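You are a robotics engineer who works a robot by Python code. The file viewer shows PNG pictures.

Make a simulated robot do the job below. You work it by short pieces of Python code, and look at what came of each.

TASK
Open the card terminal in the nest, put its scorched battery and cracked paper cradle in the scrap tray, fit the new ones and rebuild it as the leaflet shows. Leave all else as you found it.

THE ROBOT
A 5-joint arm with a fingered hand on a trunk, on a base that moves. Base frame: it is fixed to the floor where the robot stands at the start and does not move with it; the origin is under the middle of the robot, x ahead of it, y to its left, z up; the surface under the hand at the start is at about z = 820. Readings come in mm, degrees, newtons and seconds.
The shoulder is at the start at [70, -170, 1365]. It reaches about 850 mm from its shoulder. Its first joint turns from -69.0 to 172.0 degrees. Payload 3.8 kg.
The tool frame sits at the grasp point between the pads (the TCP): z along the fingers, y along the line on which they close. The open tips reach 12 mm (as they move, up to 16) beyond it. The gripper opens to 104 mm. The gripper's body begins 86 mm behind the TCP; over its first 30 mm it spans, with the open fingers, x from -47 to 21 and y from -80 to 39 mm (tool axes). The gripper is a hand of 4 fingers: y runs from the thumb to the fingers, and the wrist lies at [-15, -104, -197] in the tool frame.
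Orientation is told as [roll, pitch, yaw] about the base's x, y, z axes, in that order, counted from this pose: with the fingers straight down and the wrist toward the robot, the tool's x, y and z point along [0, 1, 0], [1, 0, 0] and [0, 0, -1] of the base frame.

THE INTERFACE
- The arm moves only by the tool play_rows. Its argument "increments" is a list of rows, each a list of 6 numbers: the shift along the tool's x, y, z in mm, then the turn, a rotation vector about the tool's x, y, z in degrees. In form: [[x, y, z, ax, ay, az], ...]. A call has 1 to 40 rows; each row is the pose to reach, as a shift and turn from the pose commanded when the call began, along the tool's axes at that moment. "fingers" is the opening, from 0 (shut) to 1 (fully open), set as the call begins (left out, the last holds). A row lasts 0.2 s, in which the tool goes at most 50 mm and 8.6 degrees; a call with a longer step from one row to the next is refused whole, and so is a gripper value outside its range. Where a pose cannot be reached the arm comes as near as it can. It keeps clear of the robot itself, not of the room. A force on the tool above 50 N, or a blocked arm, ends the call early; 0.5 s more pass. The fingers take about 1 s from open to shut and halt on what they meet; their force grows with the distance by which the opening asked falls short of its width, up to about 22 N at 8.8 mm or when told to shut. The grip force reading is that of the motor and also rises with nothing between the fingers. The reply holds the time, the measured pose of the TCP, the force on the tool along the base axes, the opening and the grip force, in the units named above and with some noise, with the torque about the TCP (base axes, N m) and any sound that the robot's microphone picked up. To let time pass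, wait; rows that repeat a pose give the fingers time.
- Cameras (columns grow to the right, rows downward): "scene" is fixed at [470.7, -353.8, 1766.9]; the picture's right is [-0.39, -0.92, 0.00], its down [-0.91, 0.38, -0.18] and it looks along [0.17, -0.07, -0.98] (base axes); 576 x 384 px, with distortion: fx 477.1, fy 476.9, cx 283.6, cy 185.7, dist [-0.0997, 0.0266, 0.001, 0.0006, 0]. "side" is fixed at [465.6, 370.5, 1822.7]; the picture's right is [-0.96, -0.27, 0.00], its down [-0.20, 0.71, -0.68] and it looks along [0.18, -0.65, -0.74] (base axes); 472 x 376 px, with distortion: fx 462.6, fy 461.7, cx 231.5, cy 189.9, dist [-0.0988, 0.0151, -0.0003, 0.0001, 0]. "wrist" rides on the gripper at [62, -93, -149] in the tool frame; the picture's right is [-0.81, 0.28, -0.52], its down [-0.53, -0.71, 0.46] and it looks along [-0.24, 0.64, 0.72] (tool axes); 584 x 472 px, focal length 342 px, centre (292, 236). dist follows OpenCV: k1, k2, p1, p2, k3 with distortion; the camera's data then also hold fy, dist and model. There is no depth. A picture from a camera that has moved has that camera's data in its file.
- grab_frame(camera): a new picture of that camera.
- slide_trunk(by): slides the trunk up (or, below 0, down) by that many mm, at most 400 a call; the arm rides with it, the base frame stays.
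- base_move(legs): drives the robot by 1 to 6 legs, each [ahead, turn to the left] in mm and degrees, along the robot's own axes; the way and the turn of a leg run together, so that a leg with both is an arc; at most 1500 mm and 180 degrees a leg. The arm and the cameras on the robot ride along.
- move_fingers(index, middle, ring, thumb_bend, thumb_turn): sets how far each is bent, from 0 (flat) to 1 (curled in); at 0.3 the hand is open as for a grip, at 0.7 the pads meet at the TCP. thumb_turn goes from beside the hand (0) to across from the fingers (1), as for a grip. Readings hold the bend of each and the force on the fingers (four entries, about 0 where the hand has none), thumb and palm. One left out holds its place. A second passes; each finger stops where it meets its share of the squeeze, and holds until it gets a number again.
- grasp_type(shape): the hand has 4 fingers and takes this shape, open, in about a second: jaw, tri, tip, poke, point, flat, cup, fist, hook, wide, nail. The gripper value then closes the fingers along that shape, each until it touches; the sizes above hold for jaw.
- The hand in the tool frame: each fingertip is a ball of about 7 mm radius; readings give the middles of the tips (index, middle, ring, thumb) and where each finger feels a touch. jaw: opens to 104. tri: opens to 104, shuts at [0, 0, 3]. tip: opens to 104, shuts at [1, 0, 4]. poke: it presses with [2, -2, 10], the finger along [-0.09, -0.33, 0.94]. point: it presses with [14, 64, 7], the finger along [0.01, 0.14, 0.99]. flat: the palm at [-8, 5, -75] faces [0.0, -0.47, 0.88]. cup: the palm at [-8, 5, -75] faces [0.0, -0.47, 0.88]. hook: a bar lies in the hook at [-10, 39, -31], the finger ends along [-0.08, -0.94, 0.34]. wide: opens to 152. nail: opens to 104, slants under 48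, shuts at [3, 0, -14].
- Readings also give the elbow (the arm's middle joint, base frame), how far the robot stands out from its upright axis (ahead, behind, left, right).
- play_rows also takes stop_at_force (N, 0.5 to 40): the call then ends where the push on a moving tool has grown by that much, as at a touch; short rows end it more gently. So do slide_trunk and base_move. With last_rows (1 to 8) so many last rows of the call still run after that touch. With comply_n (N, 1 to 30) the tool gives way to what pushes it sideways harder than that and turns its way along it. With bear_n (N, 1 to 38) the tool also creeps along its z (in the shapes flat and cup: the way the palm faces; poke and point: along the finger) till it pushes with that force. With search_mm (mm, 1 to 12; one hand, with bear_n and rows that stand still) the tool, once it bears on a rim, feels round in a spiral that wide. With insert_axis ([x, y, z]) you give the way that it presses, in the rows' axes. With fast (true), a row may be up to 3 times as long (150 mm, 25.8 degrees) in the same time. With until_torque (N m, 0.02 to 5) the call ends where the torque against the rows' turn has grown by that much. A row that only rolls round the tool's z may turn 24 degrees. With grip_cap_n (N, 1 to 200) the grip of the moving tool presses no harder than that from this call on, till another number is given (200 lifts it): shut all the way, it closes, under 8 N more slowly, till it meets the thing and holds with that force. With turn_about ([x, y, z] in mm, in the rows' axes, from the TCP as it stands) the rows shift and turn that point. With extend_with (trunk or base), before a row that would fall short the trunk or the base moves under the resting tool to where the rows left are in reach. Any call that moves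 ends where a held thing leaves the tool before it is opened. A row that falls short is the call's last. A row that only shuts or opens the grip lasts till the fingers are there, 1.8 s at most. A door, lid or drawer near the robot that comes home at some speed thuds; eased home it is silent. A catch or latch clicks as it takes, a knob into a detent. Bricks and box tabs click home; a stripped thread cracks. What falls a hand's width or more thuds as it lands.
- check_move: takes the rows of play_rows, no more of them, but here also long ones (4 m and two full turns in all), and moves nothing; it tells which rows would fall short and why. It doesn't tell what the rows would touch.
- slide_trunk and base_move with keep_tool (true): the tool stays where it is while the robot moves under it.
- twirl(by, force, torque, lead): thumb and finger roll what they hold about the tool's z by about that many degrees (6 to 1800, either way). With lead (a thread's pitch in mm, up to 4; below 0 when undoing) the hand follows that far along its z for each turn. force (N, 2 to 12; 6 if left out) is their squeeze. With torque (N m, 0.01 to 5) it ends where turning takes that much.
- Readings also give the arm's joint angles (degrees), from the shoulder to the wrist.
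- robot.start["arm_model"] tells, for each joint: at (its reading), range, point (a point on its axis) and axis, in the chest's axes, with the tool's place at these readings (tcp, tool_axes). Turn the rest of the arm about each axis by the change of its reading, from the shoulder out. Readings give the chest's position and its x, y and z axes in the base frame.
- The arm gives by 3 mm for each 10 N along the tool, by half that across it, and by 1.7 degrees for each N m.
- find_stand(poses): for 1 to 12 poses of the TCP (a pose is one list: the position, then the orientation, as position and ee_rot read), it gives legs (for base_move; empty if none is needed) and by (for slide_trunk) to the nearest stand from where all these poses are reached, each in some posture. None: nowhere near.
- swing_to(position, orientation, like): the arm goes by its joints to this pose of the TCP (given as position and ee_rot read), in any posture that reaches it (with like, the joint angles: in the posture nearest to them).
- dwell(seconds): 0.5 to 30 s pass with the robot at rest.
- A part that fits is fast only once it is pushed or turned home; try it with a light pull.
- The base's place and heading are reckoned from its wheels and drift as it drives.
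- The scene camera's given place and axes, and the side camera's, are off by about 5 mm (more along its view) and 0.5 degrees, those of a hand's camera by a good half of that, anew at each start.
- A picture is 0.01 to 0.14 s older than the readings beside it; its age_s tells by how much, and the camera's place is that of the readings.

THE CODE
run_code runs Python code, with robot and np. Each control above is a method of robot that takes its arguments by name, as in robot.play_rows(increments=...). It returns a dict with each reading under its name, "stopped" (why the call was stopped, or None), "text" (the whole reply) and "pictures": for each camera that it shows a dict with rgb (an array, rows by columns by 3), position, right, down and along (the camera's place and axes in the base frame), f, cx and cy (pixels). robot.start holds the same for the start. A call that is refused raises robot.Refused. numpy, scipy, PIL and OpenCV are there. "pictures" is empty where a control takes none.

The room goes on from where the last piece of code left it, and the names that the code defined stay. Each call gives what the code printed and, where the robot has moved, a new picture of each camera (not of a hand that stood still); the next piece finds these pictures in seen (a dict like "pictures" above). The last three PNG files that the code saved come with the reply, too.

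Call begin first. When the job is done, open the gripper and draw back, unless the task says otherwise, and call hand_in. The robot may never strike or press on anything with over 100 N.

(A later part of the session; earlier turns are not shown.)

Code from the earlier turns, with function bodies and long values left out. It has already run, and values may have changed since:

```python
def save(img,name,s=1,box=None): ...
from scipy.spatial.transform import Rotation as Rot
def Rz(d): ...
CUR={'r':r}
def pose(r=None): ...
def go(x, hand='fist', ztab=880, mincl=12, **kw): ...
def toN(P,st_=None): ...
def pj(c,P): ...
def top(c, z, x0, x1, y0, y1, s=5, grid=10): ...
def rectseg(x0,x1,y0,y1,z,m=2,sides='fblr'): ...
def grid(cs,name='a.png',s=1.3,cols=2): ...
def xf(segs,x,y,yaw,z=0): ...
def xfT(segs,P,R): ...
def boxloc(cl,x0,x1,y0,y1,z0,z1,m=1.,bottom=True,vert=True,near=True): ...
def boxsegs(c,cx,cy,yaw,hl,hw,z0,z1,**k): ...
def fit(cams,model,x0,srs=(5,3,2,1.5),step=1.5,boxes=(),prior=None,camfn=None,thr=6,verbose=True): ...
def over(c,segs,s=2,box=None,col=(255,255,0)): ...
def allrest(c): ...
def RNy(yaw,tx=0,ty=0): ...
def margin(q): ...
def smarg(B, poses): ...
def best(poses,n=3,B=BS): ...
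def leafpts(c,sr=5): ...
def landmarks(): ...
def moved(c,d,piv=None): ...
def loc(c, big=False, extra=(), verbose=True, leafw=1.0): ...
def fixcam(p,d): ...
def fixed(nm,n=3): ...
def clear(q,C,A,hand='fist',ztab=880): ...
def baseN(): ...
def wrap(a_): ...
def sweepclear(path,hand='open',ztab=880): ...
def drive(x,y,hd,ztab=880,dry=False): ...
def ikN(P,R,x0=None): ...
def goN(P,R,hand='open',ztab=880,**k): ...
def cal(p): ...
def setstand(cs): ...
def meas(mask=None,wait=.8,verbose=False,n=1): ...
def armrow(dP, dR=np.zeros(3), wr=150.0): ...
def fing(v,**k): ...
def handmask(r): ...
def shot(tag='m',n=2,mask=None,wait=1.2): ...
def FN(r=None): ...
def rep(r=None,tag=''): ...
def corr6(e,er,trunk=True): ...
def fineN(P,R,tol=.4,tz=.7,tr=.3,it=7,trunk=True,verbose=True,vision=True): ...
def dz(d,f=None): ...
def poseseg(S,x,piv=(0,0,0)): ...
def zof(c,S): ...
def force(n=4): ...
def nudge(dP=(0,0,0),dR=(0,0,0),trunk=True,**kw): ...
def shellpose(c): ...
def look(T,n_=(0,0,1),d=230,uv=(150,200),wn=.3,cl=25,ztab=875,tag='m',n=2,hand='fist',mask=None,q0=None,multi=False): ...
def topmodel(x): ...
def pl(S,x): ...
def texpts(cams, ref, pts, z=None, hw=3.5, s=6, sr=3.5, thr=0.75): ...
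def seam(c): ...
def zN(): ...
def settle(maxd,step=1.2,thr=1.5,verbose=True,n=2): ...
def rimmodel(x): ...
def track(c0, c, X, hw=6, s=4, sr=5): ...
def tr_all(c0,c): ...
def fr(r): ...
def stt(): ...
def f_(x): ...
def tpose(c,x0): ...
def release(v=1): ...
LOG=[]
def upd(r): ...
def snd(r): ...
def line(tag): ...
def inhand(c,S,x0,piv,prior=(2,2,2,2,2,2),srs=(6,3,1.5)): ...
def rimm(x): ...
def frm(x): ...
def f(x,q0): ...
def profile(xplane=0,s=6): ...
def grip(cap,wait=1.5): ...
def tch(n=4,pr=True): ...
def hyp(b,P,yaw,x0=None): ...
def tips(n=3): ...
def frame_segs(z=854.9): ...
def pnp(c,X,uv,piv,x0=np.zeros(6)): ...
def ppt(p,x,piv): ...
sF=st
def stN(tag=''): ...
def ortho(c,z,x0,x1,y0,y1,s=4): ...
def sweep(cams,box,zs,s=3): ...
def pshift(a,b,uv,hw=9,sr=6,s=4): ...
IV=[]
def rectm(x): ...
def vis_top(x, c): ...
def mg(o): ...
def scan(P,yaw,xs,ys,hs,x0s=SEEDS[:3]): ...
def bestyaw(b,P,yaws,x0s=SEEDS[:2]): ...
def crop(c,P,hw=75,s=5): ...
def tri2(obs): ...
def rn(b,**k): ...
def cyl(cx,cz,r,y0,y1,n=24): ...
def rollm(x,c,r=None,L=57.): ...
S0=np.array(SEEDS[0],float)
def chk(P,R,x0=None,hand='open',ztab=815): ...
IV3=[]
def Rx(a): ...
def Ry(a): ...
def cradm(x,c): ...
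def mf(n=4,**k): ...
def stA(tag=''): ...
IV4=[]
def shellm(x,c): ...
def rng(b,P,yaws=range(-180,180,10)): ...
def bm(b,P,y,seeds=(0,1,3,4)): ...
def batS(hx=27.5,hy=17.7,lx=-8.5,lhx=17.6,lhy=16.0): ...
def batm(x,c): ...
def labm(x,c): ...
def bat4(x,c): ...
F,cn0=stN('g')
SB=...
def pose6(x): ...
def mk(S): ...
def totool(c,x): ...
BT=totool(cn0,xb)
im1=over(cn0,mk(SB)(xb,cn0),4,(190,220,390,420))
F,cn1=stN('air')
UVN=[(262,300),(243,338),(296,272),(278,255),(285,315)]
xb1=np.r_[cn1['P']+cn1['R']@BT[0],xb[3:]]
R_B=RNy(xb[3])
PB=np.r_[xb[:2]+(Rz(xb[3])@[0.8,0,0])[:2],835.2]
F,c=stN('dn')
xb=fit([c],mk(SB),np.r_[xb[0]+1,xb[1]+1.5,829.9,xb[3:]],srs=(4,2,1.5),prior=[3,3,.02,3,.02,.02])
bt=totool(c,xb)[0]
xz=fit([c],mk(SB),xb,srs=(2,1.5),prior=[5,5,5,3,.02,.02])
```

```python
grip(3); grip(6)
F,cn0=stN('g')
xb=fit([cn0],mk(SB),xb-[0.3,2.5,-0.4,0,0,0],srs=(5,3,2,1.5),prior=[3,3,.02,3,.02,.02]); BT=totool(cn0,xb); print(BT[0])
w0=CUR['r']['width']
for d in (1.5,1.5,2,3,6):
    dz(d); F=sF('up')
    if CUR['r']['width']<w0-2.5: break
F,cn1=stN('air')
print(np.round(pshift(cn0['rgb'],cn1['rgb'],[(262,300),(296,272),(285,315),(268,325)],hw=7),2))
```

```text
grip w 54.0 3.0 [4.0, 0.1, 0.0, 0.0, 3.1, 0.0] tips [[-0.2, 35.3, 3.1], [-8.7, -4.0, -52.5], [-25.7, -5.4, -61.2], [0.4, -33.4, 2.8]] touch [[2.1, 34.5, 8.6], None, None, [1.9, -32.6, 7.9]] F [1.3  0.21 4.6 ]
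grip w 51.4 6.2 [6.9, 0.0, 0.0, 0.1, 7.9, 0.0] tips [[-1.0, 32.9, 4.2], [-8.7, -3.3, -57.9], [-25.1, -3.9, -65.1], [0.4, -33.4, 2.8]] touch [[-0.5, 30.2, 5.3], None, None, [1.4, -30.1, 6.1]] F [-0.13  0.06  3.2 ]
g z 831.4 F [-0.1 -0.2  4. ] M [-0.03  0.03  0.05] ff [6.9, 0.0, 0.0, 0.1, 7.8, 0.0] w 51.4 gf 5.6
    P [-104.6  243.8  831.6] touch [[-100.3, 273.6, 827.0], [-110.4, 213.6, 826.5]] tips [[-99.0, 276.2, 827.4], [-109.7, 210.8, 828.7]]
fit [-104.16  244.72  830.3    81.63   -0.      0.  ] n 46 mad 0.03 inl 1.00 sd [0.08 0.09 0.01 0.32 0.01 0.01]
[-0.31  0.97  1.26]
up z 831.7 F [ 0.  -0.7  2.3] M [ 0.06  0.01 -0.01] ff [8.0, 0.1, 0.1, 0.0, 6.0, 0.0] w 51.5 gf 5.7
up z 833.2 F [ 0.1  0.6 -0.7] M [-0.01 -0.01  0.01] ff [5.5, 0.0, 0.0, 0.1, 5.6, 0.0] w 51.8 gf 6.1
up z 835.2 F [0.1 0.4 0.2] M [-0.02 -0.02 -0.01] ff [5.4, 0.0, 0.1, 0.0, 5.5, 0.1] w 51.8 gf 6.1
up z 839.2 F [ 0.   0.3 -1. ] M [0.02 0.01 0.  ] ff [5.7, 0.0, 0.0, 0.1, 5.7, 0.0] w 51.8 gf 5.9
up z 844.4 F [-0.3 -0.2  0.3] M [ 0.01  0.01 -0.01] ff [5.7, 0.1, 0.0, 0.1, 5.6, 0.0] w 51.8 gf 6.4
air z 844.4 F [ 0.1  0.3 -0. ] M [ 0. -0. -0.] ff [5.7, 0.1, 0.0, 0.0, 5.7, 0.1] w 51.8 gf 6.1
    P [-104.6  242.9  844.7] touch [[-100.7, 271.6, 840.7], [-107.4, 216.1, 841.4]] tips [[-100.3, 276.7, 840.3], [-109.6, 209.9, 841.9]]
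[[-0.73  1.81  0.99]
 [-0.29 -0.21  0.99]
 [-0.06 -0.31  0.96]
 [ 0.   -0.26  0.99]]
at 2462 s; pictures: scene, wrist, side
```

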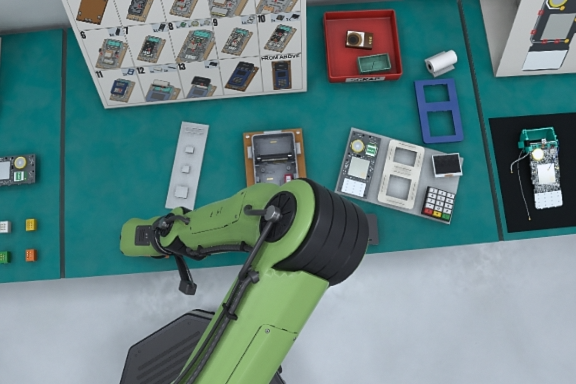

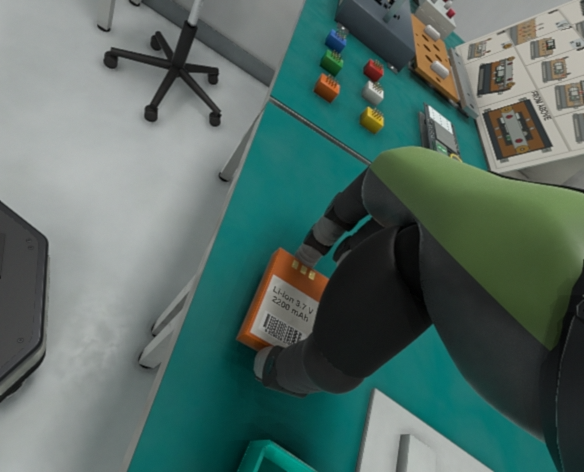

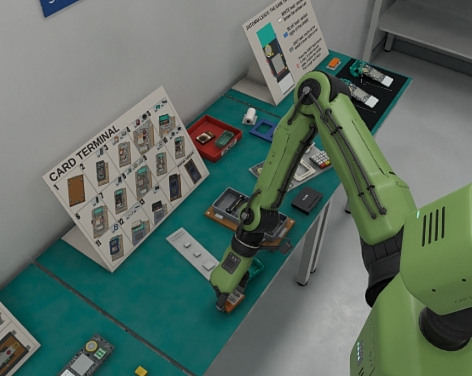

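```python
dz(55)
for P_,yw in [((-70,130,900),42),((-6,13,885),0)]:
    x=ikN(P_,RNy(yw),S0); r=go(x,hand='open',ztab=858,mm=15,deg=3); print(np.round(x),r['stopped'],r['width'],r['finger forces'])
c=meas(); print(c['dloc'],c['P'])
setstand([c])
def inh(c,S,BT,prior=(2,2,1.5,2,3,3),srs=(4,2,1.5)):
    P_=c['P']+c['R']@BT[0]; R_=c['R']@BT[1]; e=Rot.from_matrix(R_).as_euler('ZYX',degrees=True)
    x=fit([c],mk(S),np.r_[P_,e[0],e[2],e[1]],srs=srs,prior=list(prior)); return x
SB2=SB+[([-26,17.9,-9.5],[26,17.9,-9.5])]
xb=inh(c,SB,BT); print(totool(c,xb)[0])
xs=fit([c],shellm,[0,0,0],srs=(3,2,1.5))
save(np.hstack([over(c,mk(SB+rectseg(-27.5,27.5,-17.9,17.9,-10.8,m=1))(xb,c),4,(190,220,390,420))]),'a.png')
```

```text
[ -54.   93.  120.  -21.   80. 1325.] None 51.4 [5.7, 0.1, 0.0, 0.0, 5.7, 0.1]
[ -57.   93.  107.  -33.  115. 1333.] None 51.3 [5.9, 0.1, 0.0, 0.0, 5.9, 0.0]
[-0.35  0.06 -0.12 -0.01  0.03  0.02] [ -6.09  13.26 884.62]
stand 5 shift [ 0.31 -0.17  0.12] yaw -0.02 res [[0.0, 0.0, 0.0]]
fit [ -4.94  13.01 883.49   0.11   0.57   0.08] n 43 mad 0.03 inl 1.00 sd [0.4  0.22 0.63 0.34 0.79 0.52]
[-0.25  1.15  1.12]
fit [-0.11 -0.31  0.11] n 272 mad 0.10 inl 0.99 sd [0.25 0.02 0.03]
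at 2475 s; pictures: scene, wrist, side, a.png
```

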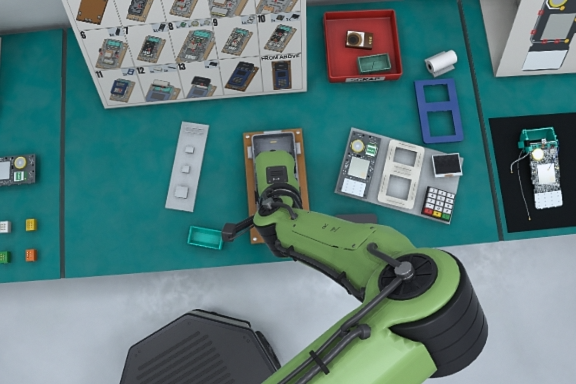

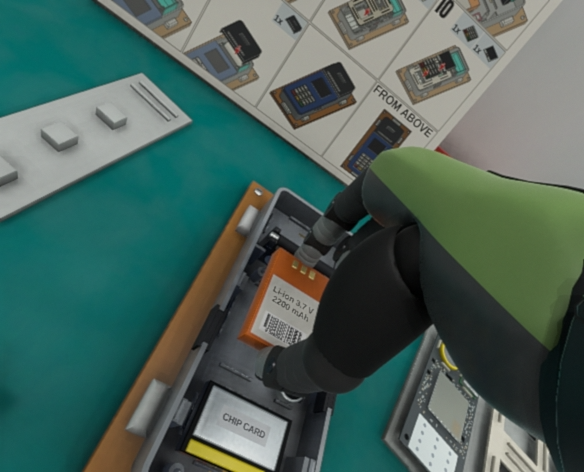

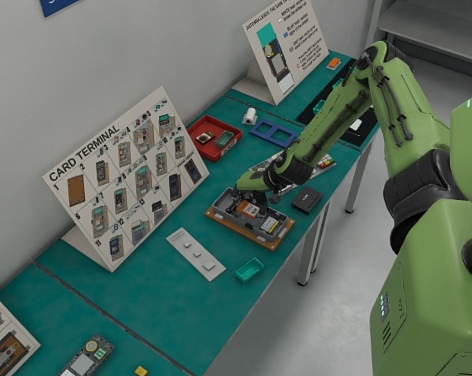

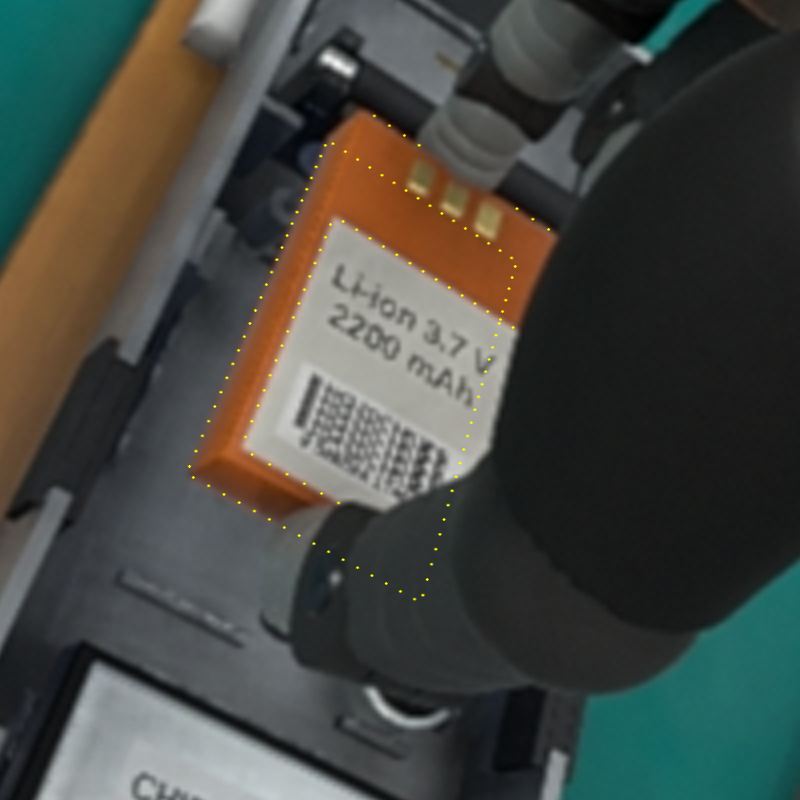

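```python
BT=totool(c,xb)
R_BS=Ry(3)@RNy(0); PBS=np.array([-6.0,12.8,856])
print(chk(PBS-[0,0,10],R_BS))
dz(-18)
c=fineN(PBS,R_BS,tol=.3,tz=1.2,tr=.3,it=7)
xb=inh(c,SB,BT); print(totool(c,xb)[0]); xs=fit([c],shellm,[-.3,-.3,0],srs=(3,2,1.5))
FEN=[([-34.1,2,835.8],[-34.1,23,835.8]),([-22,31.2,835.8],[11,31.2,835.8])]
save(over(c,mk(rectseg(-27.5,27.5,-17.9,17.9,-10.8,m=1))(xb,c)+FEN,4,(190,220,390,420)),'a.png')
```

```text
([-61.4, 99.4, 105.9, -30.6, 122.3, 1298.3], 4.6, [14.9, 'table'])
fine 3 err [ 0.28 -0.03  0.74] [-0.06 -0.24  0.16]
fit [ -4.59  12.58 855.57  -0.02  -0.2    2.75] n 44 mad 0.02 inl 0.98 sd [0.37 0.23 0.64 0.34 0.95 0.59]
[-0.19  1.19  1.11]
fit [-0.09 -0.3   0.11] n 270 mad 0.08 inl 1.00 sd [0.24 0.02 0.02]
at 2483 s; pictures: scene, wrist, side, a.png
```

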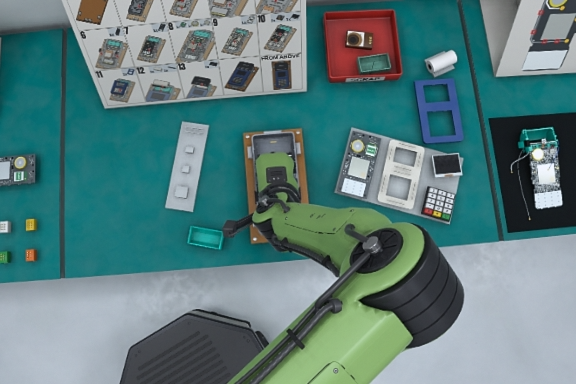

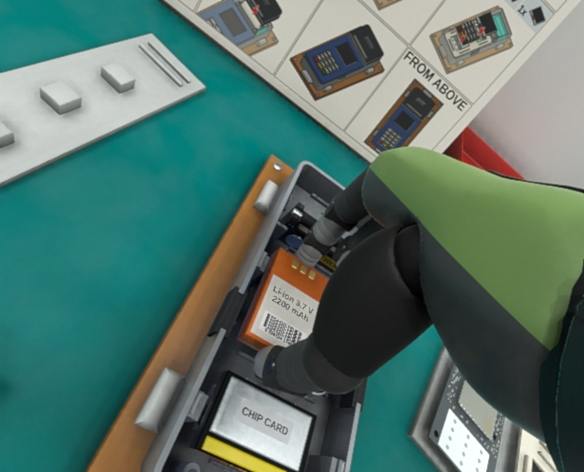

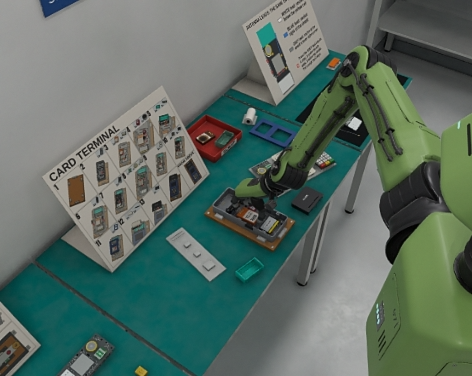

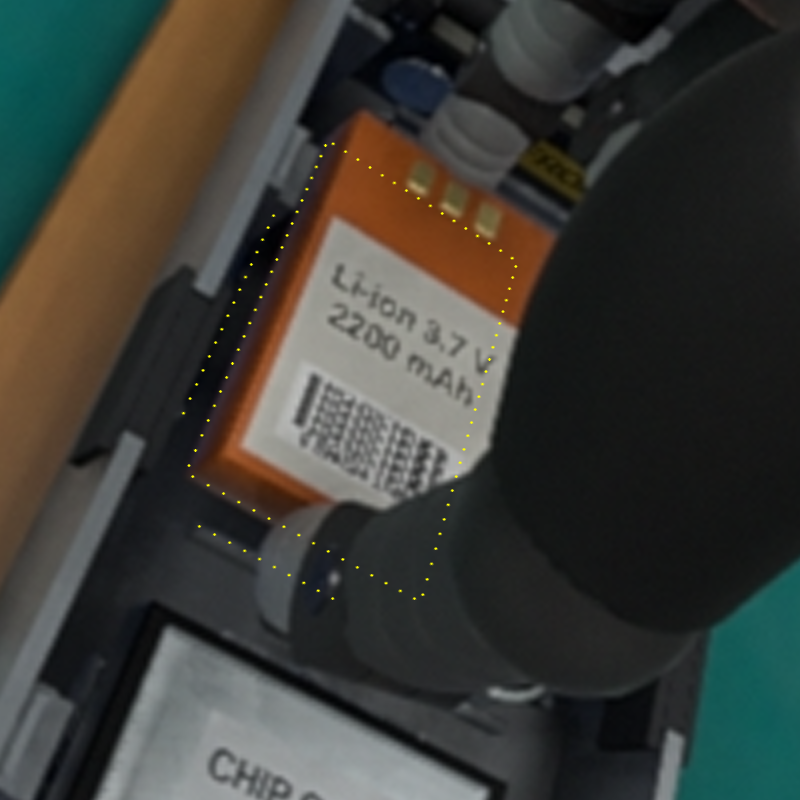

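```python
dz(-4.5); F=sF('dn')
F=settle(8,1.1,1.2)
F,c=stN('dn'); xb=inh(c,SB,BT); print(totool(c,xb)[0])
```

```text
dn z 852.6 F [0.2 0.1 0.3] M [-0.   -0.03  0.  ] ff [5.9, 0.0, 0.1, 0.0, 5.9, 0.1] w 51.2 gf 6.2
settle 850.1:-0.9 849.5:-0.5 847.8:0.2 847.9:-0.7 847.4:0.2 847.0:2.5 F [-0.13 -0.57  2.55  0.01 -0.1  -0.03]
dn z 847.0 F [-0.7 -1.4  2.5] M [ 0.01 -0.12 -0.06] ff [9.0, 0.0, 0.0, 0.1, 6.0, 0.1] w 51.1 gf 6.1
    P [ -5.3  13.5 846.6] touch [[25.3, 13.3, 838.7], [-32.3, 13.2, 844.7]] tips [[28.5, 14.0, 840.7], [-38.2, 13.1, 845.5]]
fit [ -4.31  13.23 845.44  -0.34  -0.01   2.69] n 44 mad 0.05 inl 0.98 sd [0.38 0.23 0.64 0.36 0.95 0.62]
[-0.27  1.08  1.1 ]
at 2491 s; pictures: scene, wrist, side
```

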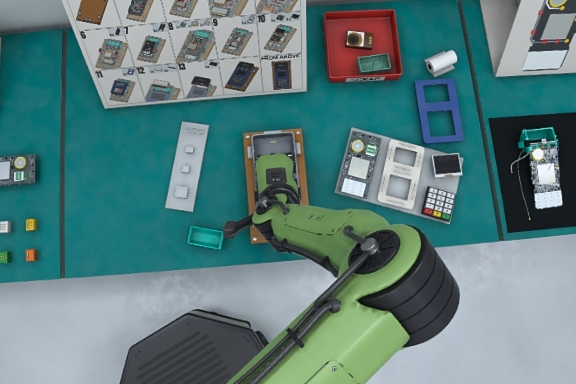

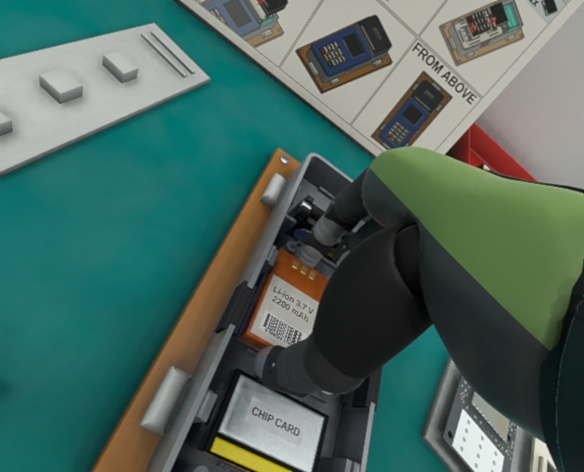

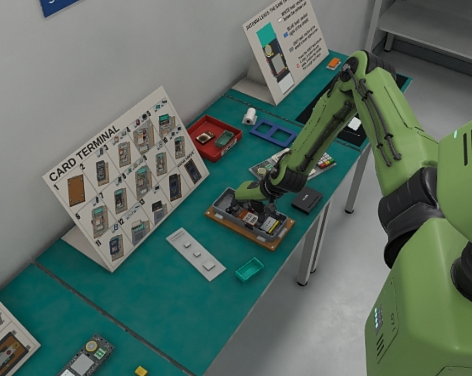

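```python
dz(1.2); F=sF('up')
r=fing(0,grip_cap_n=1.5); upd(robot.dwell(seconds=1)); F=sF('light')
r=fing(0.545,grip_cap_n=200); F,c=stN('open')
for d in (2,3,8,25):
    dz(d); F=sF('up',1)
c=meas()
xb=fit([c],mk(SB),[-5.4,12.6,844.2,0,0,0],srs=(4,2,1.5),prior=[2,2,1,2,2,2]); xb=fit([c],mk(SB),[-5.4,12.6,844.2,0,0,0],srs=(4,2,1.5),prior=[2,2,.02,2,.02,.02])
save(over(c,mk(SB)(xb,c),4,(170,250,390,450)),'a.png')
```

```text
up z 847.0 F [-0.2 -0.9  2.1] M [-0.01 -0.09 -0.03] ff [9.0, 0.0, 0.1, 0.0, 6.0, 0.0] w 51.1 gf 6.5
light z 847.1 F [-0.3  0.3  0.4] M [-0.01 -0.01  0.02] ff [3.2, 0.0, 0.0, 0.0, 3.1, 0.1] w 52.8 gf 2.0
open z 847.1 F [-0.8  0.7  0.9] M [-0.   -0.04 -0.  ] ff [5.2, 0.0, 0.0, 0.0, 5.0, 0.1] w 54.8 gf 0.1
  NOTE {'heard': 'pop'}
    P [ -5.   13.6 848.1] touch [[42.3, 14.0, 853.5], [-43.7, 15.1, 842.5]] tips [[29.7, 12.9, 842.4], [-39.1, 13.9, 846.4]]
up z 848.4 F [ 1.2 -0.8  2.1] M [ 0.01 -0.09  0.  ] ff [4.4, 0.0, 0.0, 0.0, 4.5, 0.0] w 58.7 gf 0.1
up z 851.6 F [ 0.9 -0.   2.5] M [-0.01 -0.03 -0.02] ff [2.3, 0.0, 0.0, 0.0, 2.7, 0.0] w 66.1 gf 0.0
up z 859.7 F [-0.4  0.4 -0.4] M [-0.   -0.02 -0.01] ff [0.0, 0.0, 0.1, 0.1, 0.1, 0.0] w 58.1 gf 0.0
up z 884.5 F [-0.2 -0.8  0.5] M [ 0.   -0.01  0.01] ff [0.1, 0.0, 0.0, 0.0, 0.0, 0.1] w 57.9 gf 0.0
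fit [ -6.01  13.31 844.2    0.21  -0.01  -0.27] n 56 mad 0.05 inl 1.00 sd [0.21 0.16 0.46 0.33 0.77 0.5 ]
fit [ -6.01  13.31 844.2    0.16   0.    -0.  ] n 57 mad 0.08 inl 1.00 sd [0.07 0.08 0.01 0.3  0.01 0.01]
at 2505 s; pictures: scene, wrist, side, a.png
```

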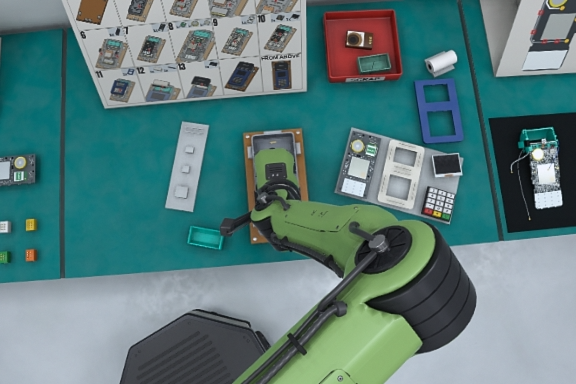

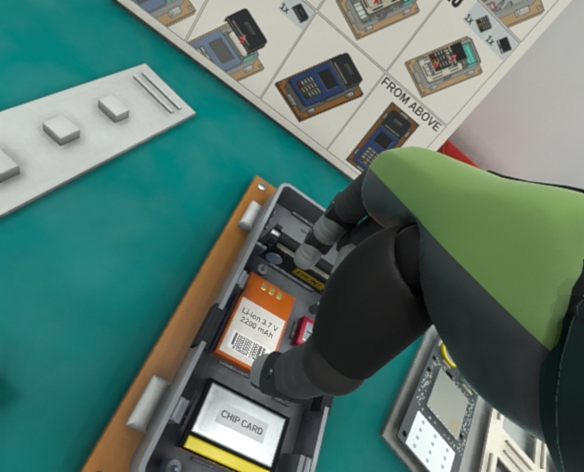

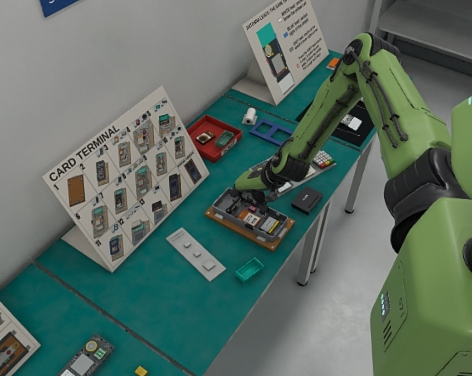

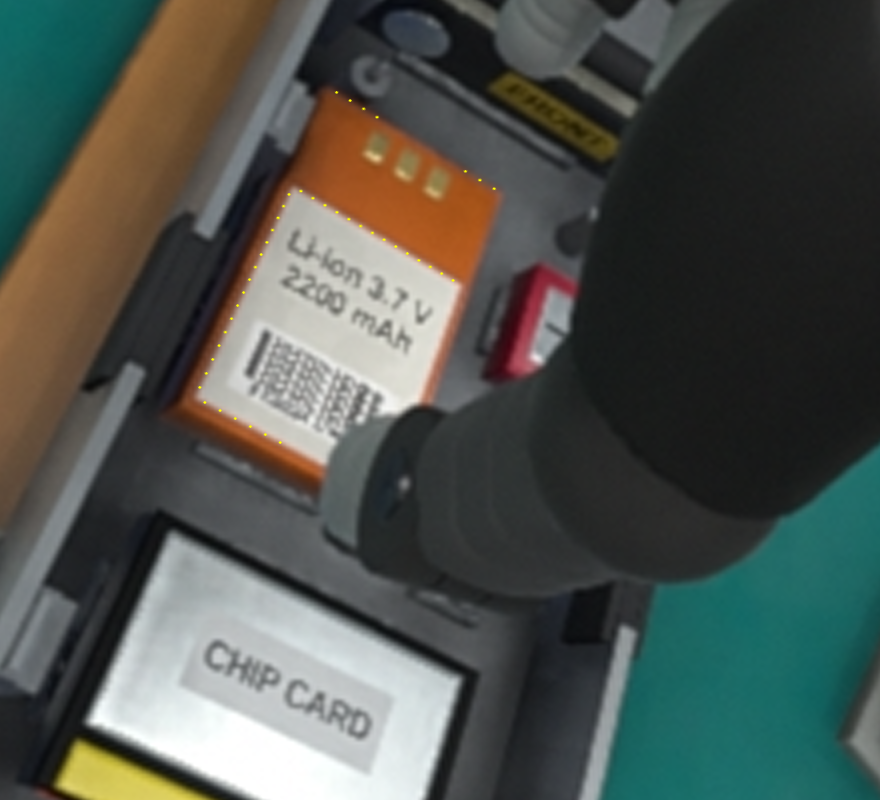

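```python
dz(30)
upd(robot.grasp_type(shape='poke')); T=tips(); TP=T[0].copy(); print(CUR['r']['width'])
def pressat(Pn,yaw=35,fmax=14,step=1.0,clear_=14,Rr=None,ztab=850,after=1,it=3,tol=.7,pre=True):
    R_=RNy(yaw) if Rr is None else Rr
    P_=np.array(Pn,float)+[0,0,6.5]-R_@TP
    ck=chk(P_,R_,None); print('chk',ck); assert ck is not None and ck[2][0]>0 and ck[1]>1
    if pre:
        x=ikN(P_+[0,0,clear_+12],R_); go(x,hand='fist',ztab=ztab); dz(-12)
    c=fineN(P_+[0,0,clear_],R_,tol=tol,tz=2,tr=.8,it=it,verbose=False)
    dz(-(c['P'][2]-P_[2]-2.5))
    n0=len(LOG); log=[]; left=None
    for i in range(30):
        dz(-step); r=upd(robot.dwell(seconds=.5)); F=FN(r); log.append('%.1f:%.1f'%(zN()-P_[2],F[2]))
        if left is None and any('click' in str(l) for l in LOG[n0:]): left=after; log.append('CLICK')
        if left is not None:
            if left<=0: break
            left-=1
        if F[2]>fmax or np.hypot(F[0],F[1])>max(6,.6*F[2]) or zN()-P_[2]<-12: break
    t=CUR['r'].get('touch'); Pp,Rp_=pose()
    print(' '.join(log),'F',np.round(F,1),'touch',None if not t else [None if a is None else np.round(toN(Pp+Rp_@np.array(a)),1).tolist() for a in t])
    dz(4); dz(clear_+8)
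    return LOG[n0:]
pressat((-6,13,844.2))
```

```text
bend [0.71, 0.93, 0.95, 1.0, 1.0] idx [2.8 0.5 4. ] mid [ -9.1  -4.1 -46.8] ring [-25.5  -6.8 -55. ] thb [  5.1  -3.  -40.9]
0.0
chk ([-53.4, 88.6, 94.3, 0.8, 81.9, 1309.9], 12.6, [26.7, 'table'])
  NOTE {'heard': 'snap'}
1.7:0.6 -0.2:0.2 0.3:3.6 -0.3:7.1 -0.5:7.5 0.7:16.5 F [ 0.9 -1.3 16.5] touch [[-3.1, 16.6, 843.7], None, None, None]
at 2524 s; pictures: scene, wrist, side
```

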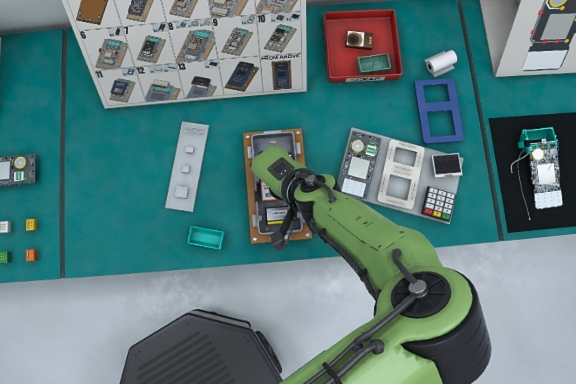

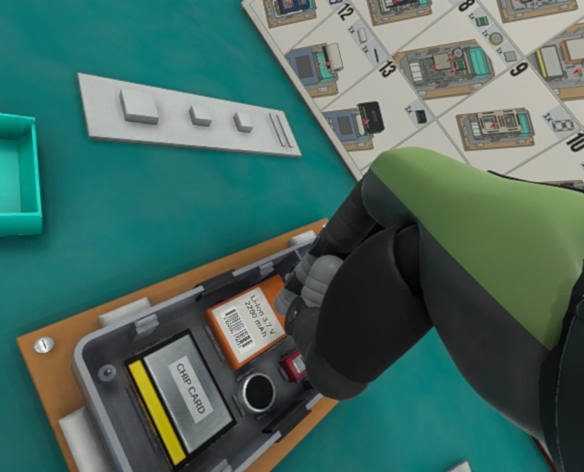

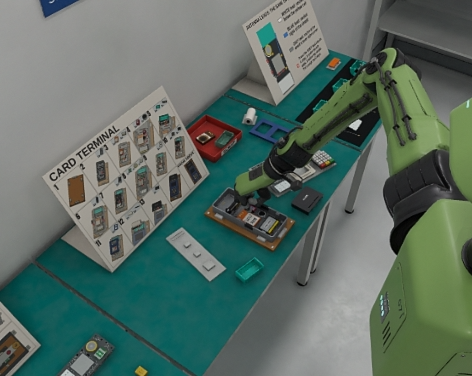

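```python
print(LOG[-4:])
def pressat(Pn,yaw=35,fmax=13,step=1.0,clear_=14,Rr=None,ztab=850,after=1,it=3,tol=.7,pre=True,nsn=1):
    R_=RNy(yaw) if Rr is None else Rr
    P_=np.array(Pn,float)+[0,0,6.5]-R_@TP
    ck=chk(P_,R_,None); print('chk',ck); assert ck is not None and ck[2][0]>0 and ck[1]>1
    if pre:
        x=ikN(P_+[0,0,clear_+12],R_); go(x,hand='fist',ztab=ztab); dz(-12)
    c=fineN(P_+[0,0,clear_],R_,tol=tol,tz=2,tr=.8,it=it,verbose=False)
    dz(-(c['P'][2]-P_[2]-2.5))
    n0=len(LOG); log=[]; left=None; nl=n0
    for i in range(30):
        dz(-step); r=upd(robot.dwell(seconds=.5)); F=FN(r); log.append('%.1f:%.1f'%(zN()-P_[2],F[2]))
        if len(LOG)>nl: log.append(str([l[1] for l in LOG[nl:]])); nl=len(LOG)
        if left is None and str(LOG[n0:]).count('snap')>=nsn: left=after
        if left is not None:
            if left<=0: break
            left-=1
        if F[2]>fmax or np.hypot(F[0],F[1])>max(6,.6*F[2]) or zN()-P_[2]<-12: break
    t=CUR['r'].get('touch'); Pp,Rp_=pose()
    print(' '.join(log),'F',np.round(F,1),'touch',None if not t else [None if a is None else np.round(toN(Pp+Rp_@np.array(a)),1).tolist() for a in t])
    dz(4); dz(clear_+8)
    return LOG[n0:]
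pressat((-62,-1,842),clear_=24)
```

```text
[(2143.7, {'the wrist leant on something, up to 5 N': ''}), (2203.2, {'heard': 'pop'}), (2498.2, {'heard': 'pop'}), (2517.1, {'heard': 'snap'})]
chk ([-54.4, 77.7, 95.0, 0.1, 70.9, 1348.8], 11.6, [24.5, 'table'])
  NOTE {'heard': 'snap'}
1.2:-0.4 -0.4:2.1 [{'heard': 'snap'}] -0.0:2.8 F [-0.6  0.1  2.8] touch [[-61.4, 1.1, 841.9], None, None, None]
at 2535 s; pictures: scene, wrist, side
```

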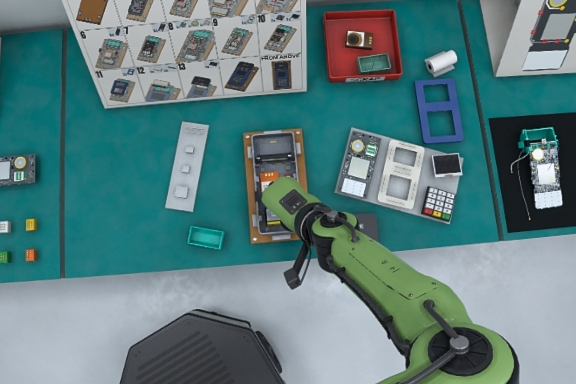

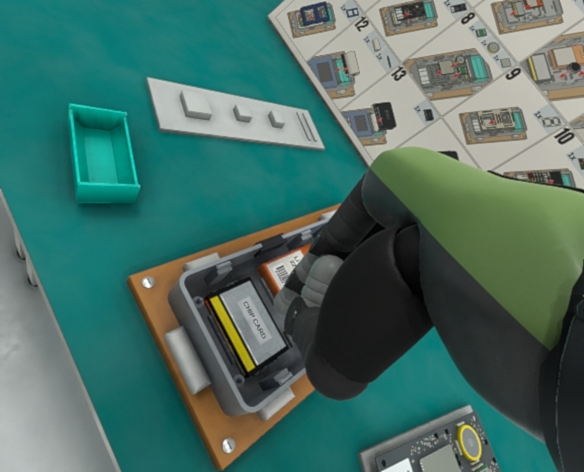

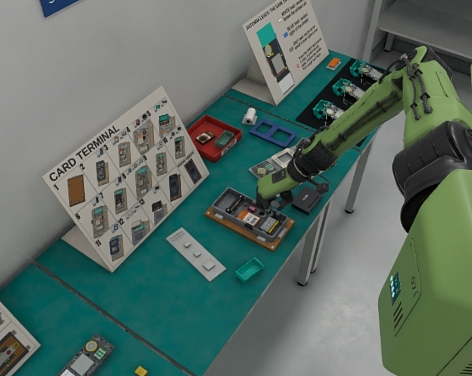

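```python
dz(20)
pressat((49.8,-2,861),yaw=85,clear_=14,nsn=2,fmax=8,tol=.4,it=4)
```

```text
chk ([-56.6, 109.0, 66.8, 56.0, 59.9, 1216.0], 9.4, [43.5, 'table'])
  NOTE {'heard': 'snap'}
1.9:-0.1 -0.9:0.2 -0.1:1.5 [{'heard': 'snap'}] 0.3:5.8 0.1:7.8 0.4:11.0 F [-1.6 -3.8 11. ] touch [[47.0, 1.6, 860.7], None, None, None]
at 2555 s; pictures: scene, wrist, side
```

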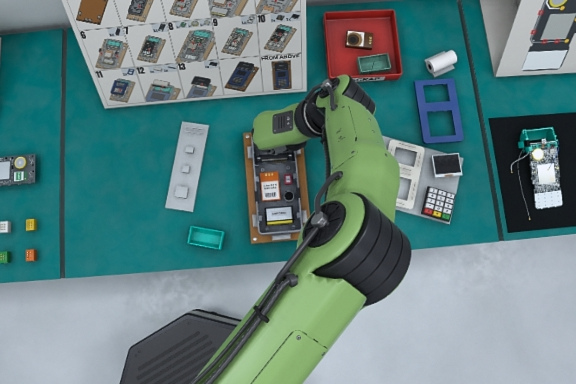

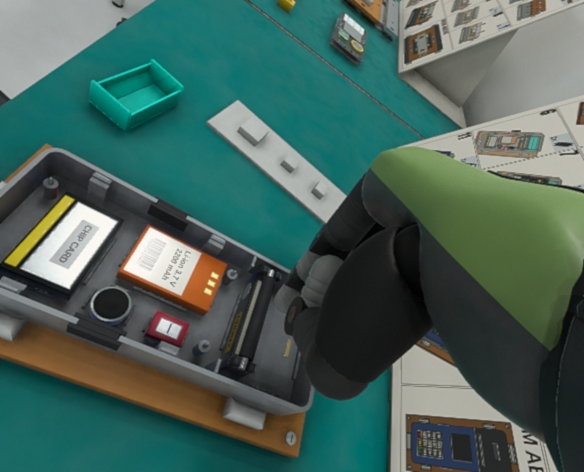

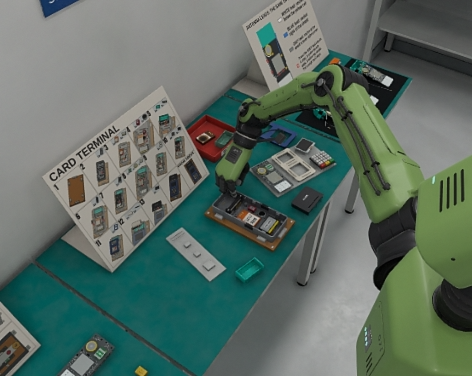

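```python
for l in LOG: print(l)
```

```text
(1317.5, {'stopped in row 1': 'the held thing left the tool; the commanded pose is now the measured one'})
(1353.1, {'stopped in row 1': 'the held thing left the tool; the commanded pose is now the measured one'})
(1424.4, {'heard': 'pop'})
(1673.1, {'heard': 'pop'})
(1956.5, {'heard': 'pop'})
(2143.7, {'the wrist leant on something, up to 5 N': ''})
(2203.2, {'heard': 'pop'})
(2498.2, {'heard': 'pop'})
(2517.1, {'heard': 'snap'})
(2531.7, {'heard': 'snap'})
(2549.2, {'heard': 'snap'})
at 2555 s; pictures: none, as the robot has not moved
```

```python
cs=[IV4[0],IV4[1],IV3[2],IV[0],IV[1]]
rows=[]
for z in (855,857,859):
    rows.append(np.hstack([top(c,z,36,64,-40,-18,14,5) for c in cs]))
save(np.vstack(rows),'a.png')
```

```text
at 2555 s; pictures: a.png
```

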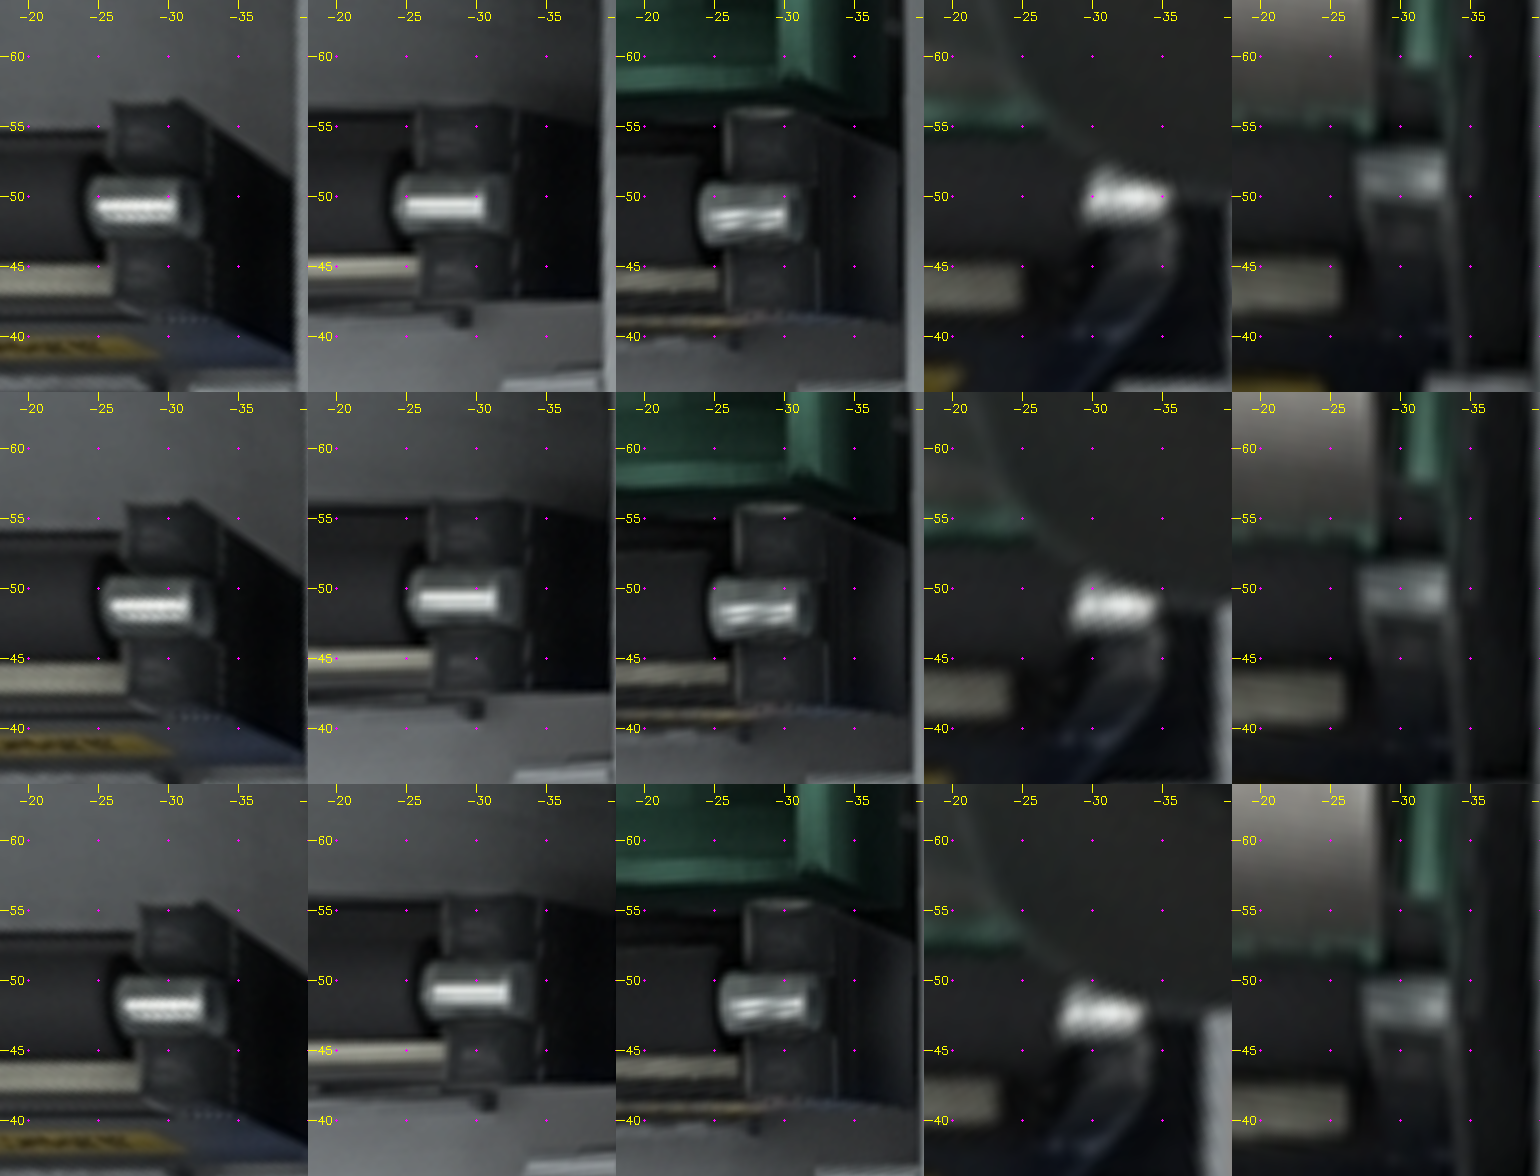

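```python
pressat((55.6,-32.5,859),yaw=85,clear_=14,fmax=6,tol=.4,it=4)
dz(15)
pressat((-27,41,856.3),yaw=5,clear_=14,fmax=6,tol=.4,it=4)
```

```text
chk ([-57.0, 108.4, 59.6, 63.1, 59.2, 1196.8], 9.0, [41.5, 'table'])
  NOTE {'heard': 'pop'}
2.4:0.6 1.6:2.1 0.6:0.3 0.3:1.6 -0.7:3.7 -2.6:5.1 -2.8:4.9 -3.2:3.3 -8.0:-0.2 [{'heard': 'pop'}] -8.5:0.4 -9.0:0.2 -8.1:0.4 -10.4:-0.2 -12.8:0.5 F [0.4 1.3 0.5] touch [[51.0, -33.8, 853.5], None, None, None]
chk ([-54.7, 88.8, 112.2, -35.1, 106.3, 1315.2], 11.3, [38.8, 'table'])
-0.4:-0.2 0.5:0.6 -0.9:2.1 -0.7:8.0 F [-1.7 -1.4  8. ] touch [[-23.8, 44.1, 854.0], None, None, None]
at 2597 s; pictures: scene, wrist, side
```

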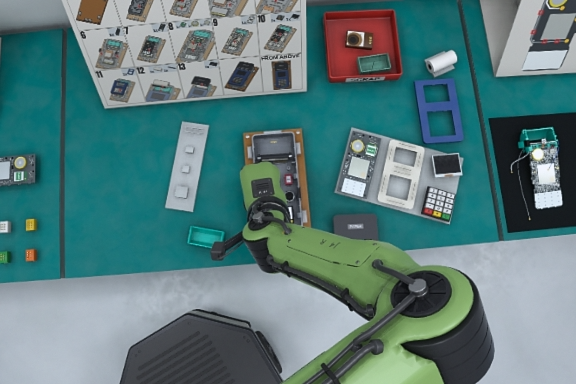

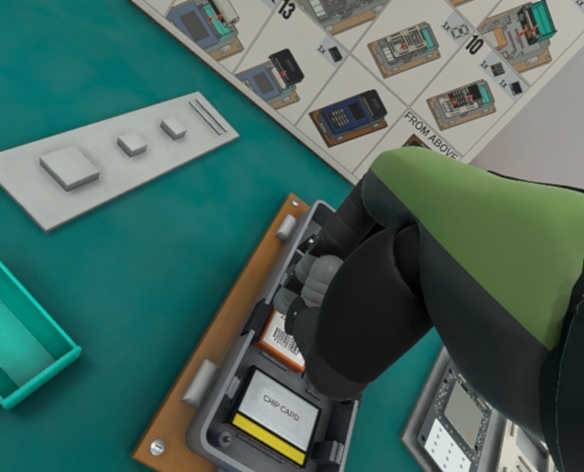

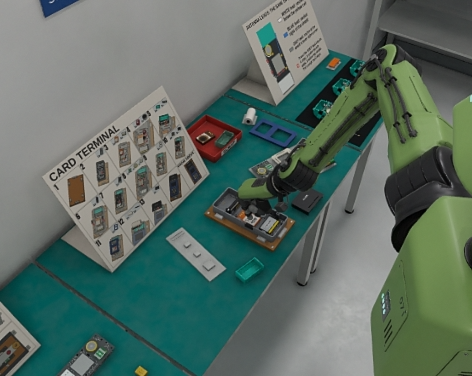

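```python
dz(40); upd(robot.grasp_type(shape='fist'))
IV5=[]
for T,n_,d in [((50,0,850),(-0.2,0.2,1),150),((50,0,850),(-0.7,0,1),160),((50,0,850),(0,-0.5,1),160)]:
    try:
        c=look(T,n_,d,uv=(160,220),ztab=872,wn=.6); c=loc(c); IV5.append(c)
    except Exception as e: print('fail',T,n_,e)
print([np.round(c['position']) for c in IV5])
grid([crop(c,(50,0,845),110,4)[0] for c in IV5],'a.png',1)
```

```text
look [ -50.05   95.77   91.12  -12.88   57.43 1302.84] [-26.02  -3.9   27.76  27.1    8.65   9.01] [21.3, 'table']
loc [ 0.44  0.01  0.3   0.    0.01 -0.01] edges 127 mad 0.17 leaf 70 mad 0.06 sd [0.22 0.08 0.14]
look [ -49.88   97.21   90.54  -10.41   56.82 1298.68] [-12.3   -0.33  13.23   1.88   6.47   0.31] [23.7, 'table']
loc [-0.11  0.11  0.28 -0.02  0.01 -0.01] edges 122 mad 0.10 leaf 75 mad 0.06 sd [0.24 0.08 0.14]
look [ -50.74   99.12   89.95   -6.23   55.48 1294.99] [-14.6    5.74  12.39  25.13 -26.51   3.84] [21.3, 'table']
loc [-0.2  -0.17  0.83 -0.01  0.01 -0.01] edges 139 mad 0.11 leaf 78 mad 0.06 sd [0.24 0.08 0.14]
[array([-59., -23., 999.]), array([ -53.,  -22., 1003.]), array([ -50.,  -24., 1005.])]
at 2613 s; pictures: scene, wrist, side, a.png
```

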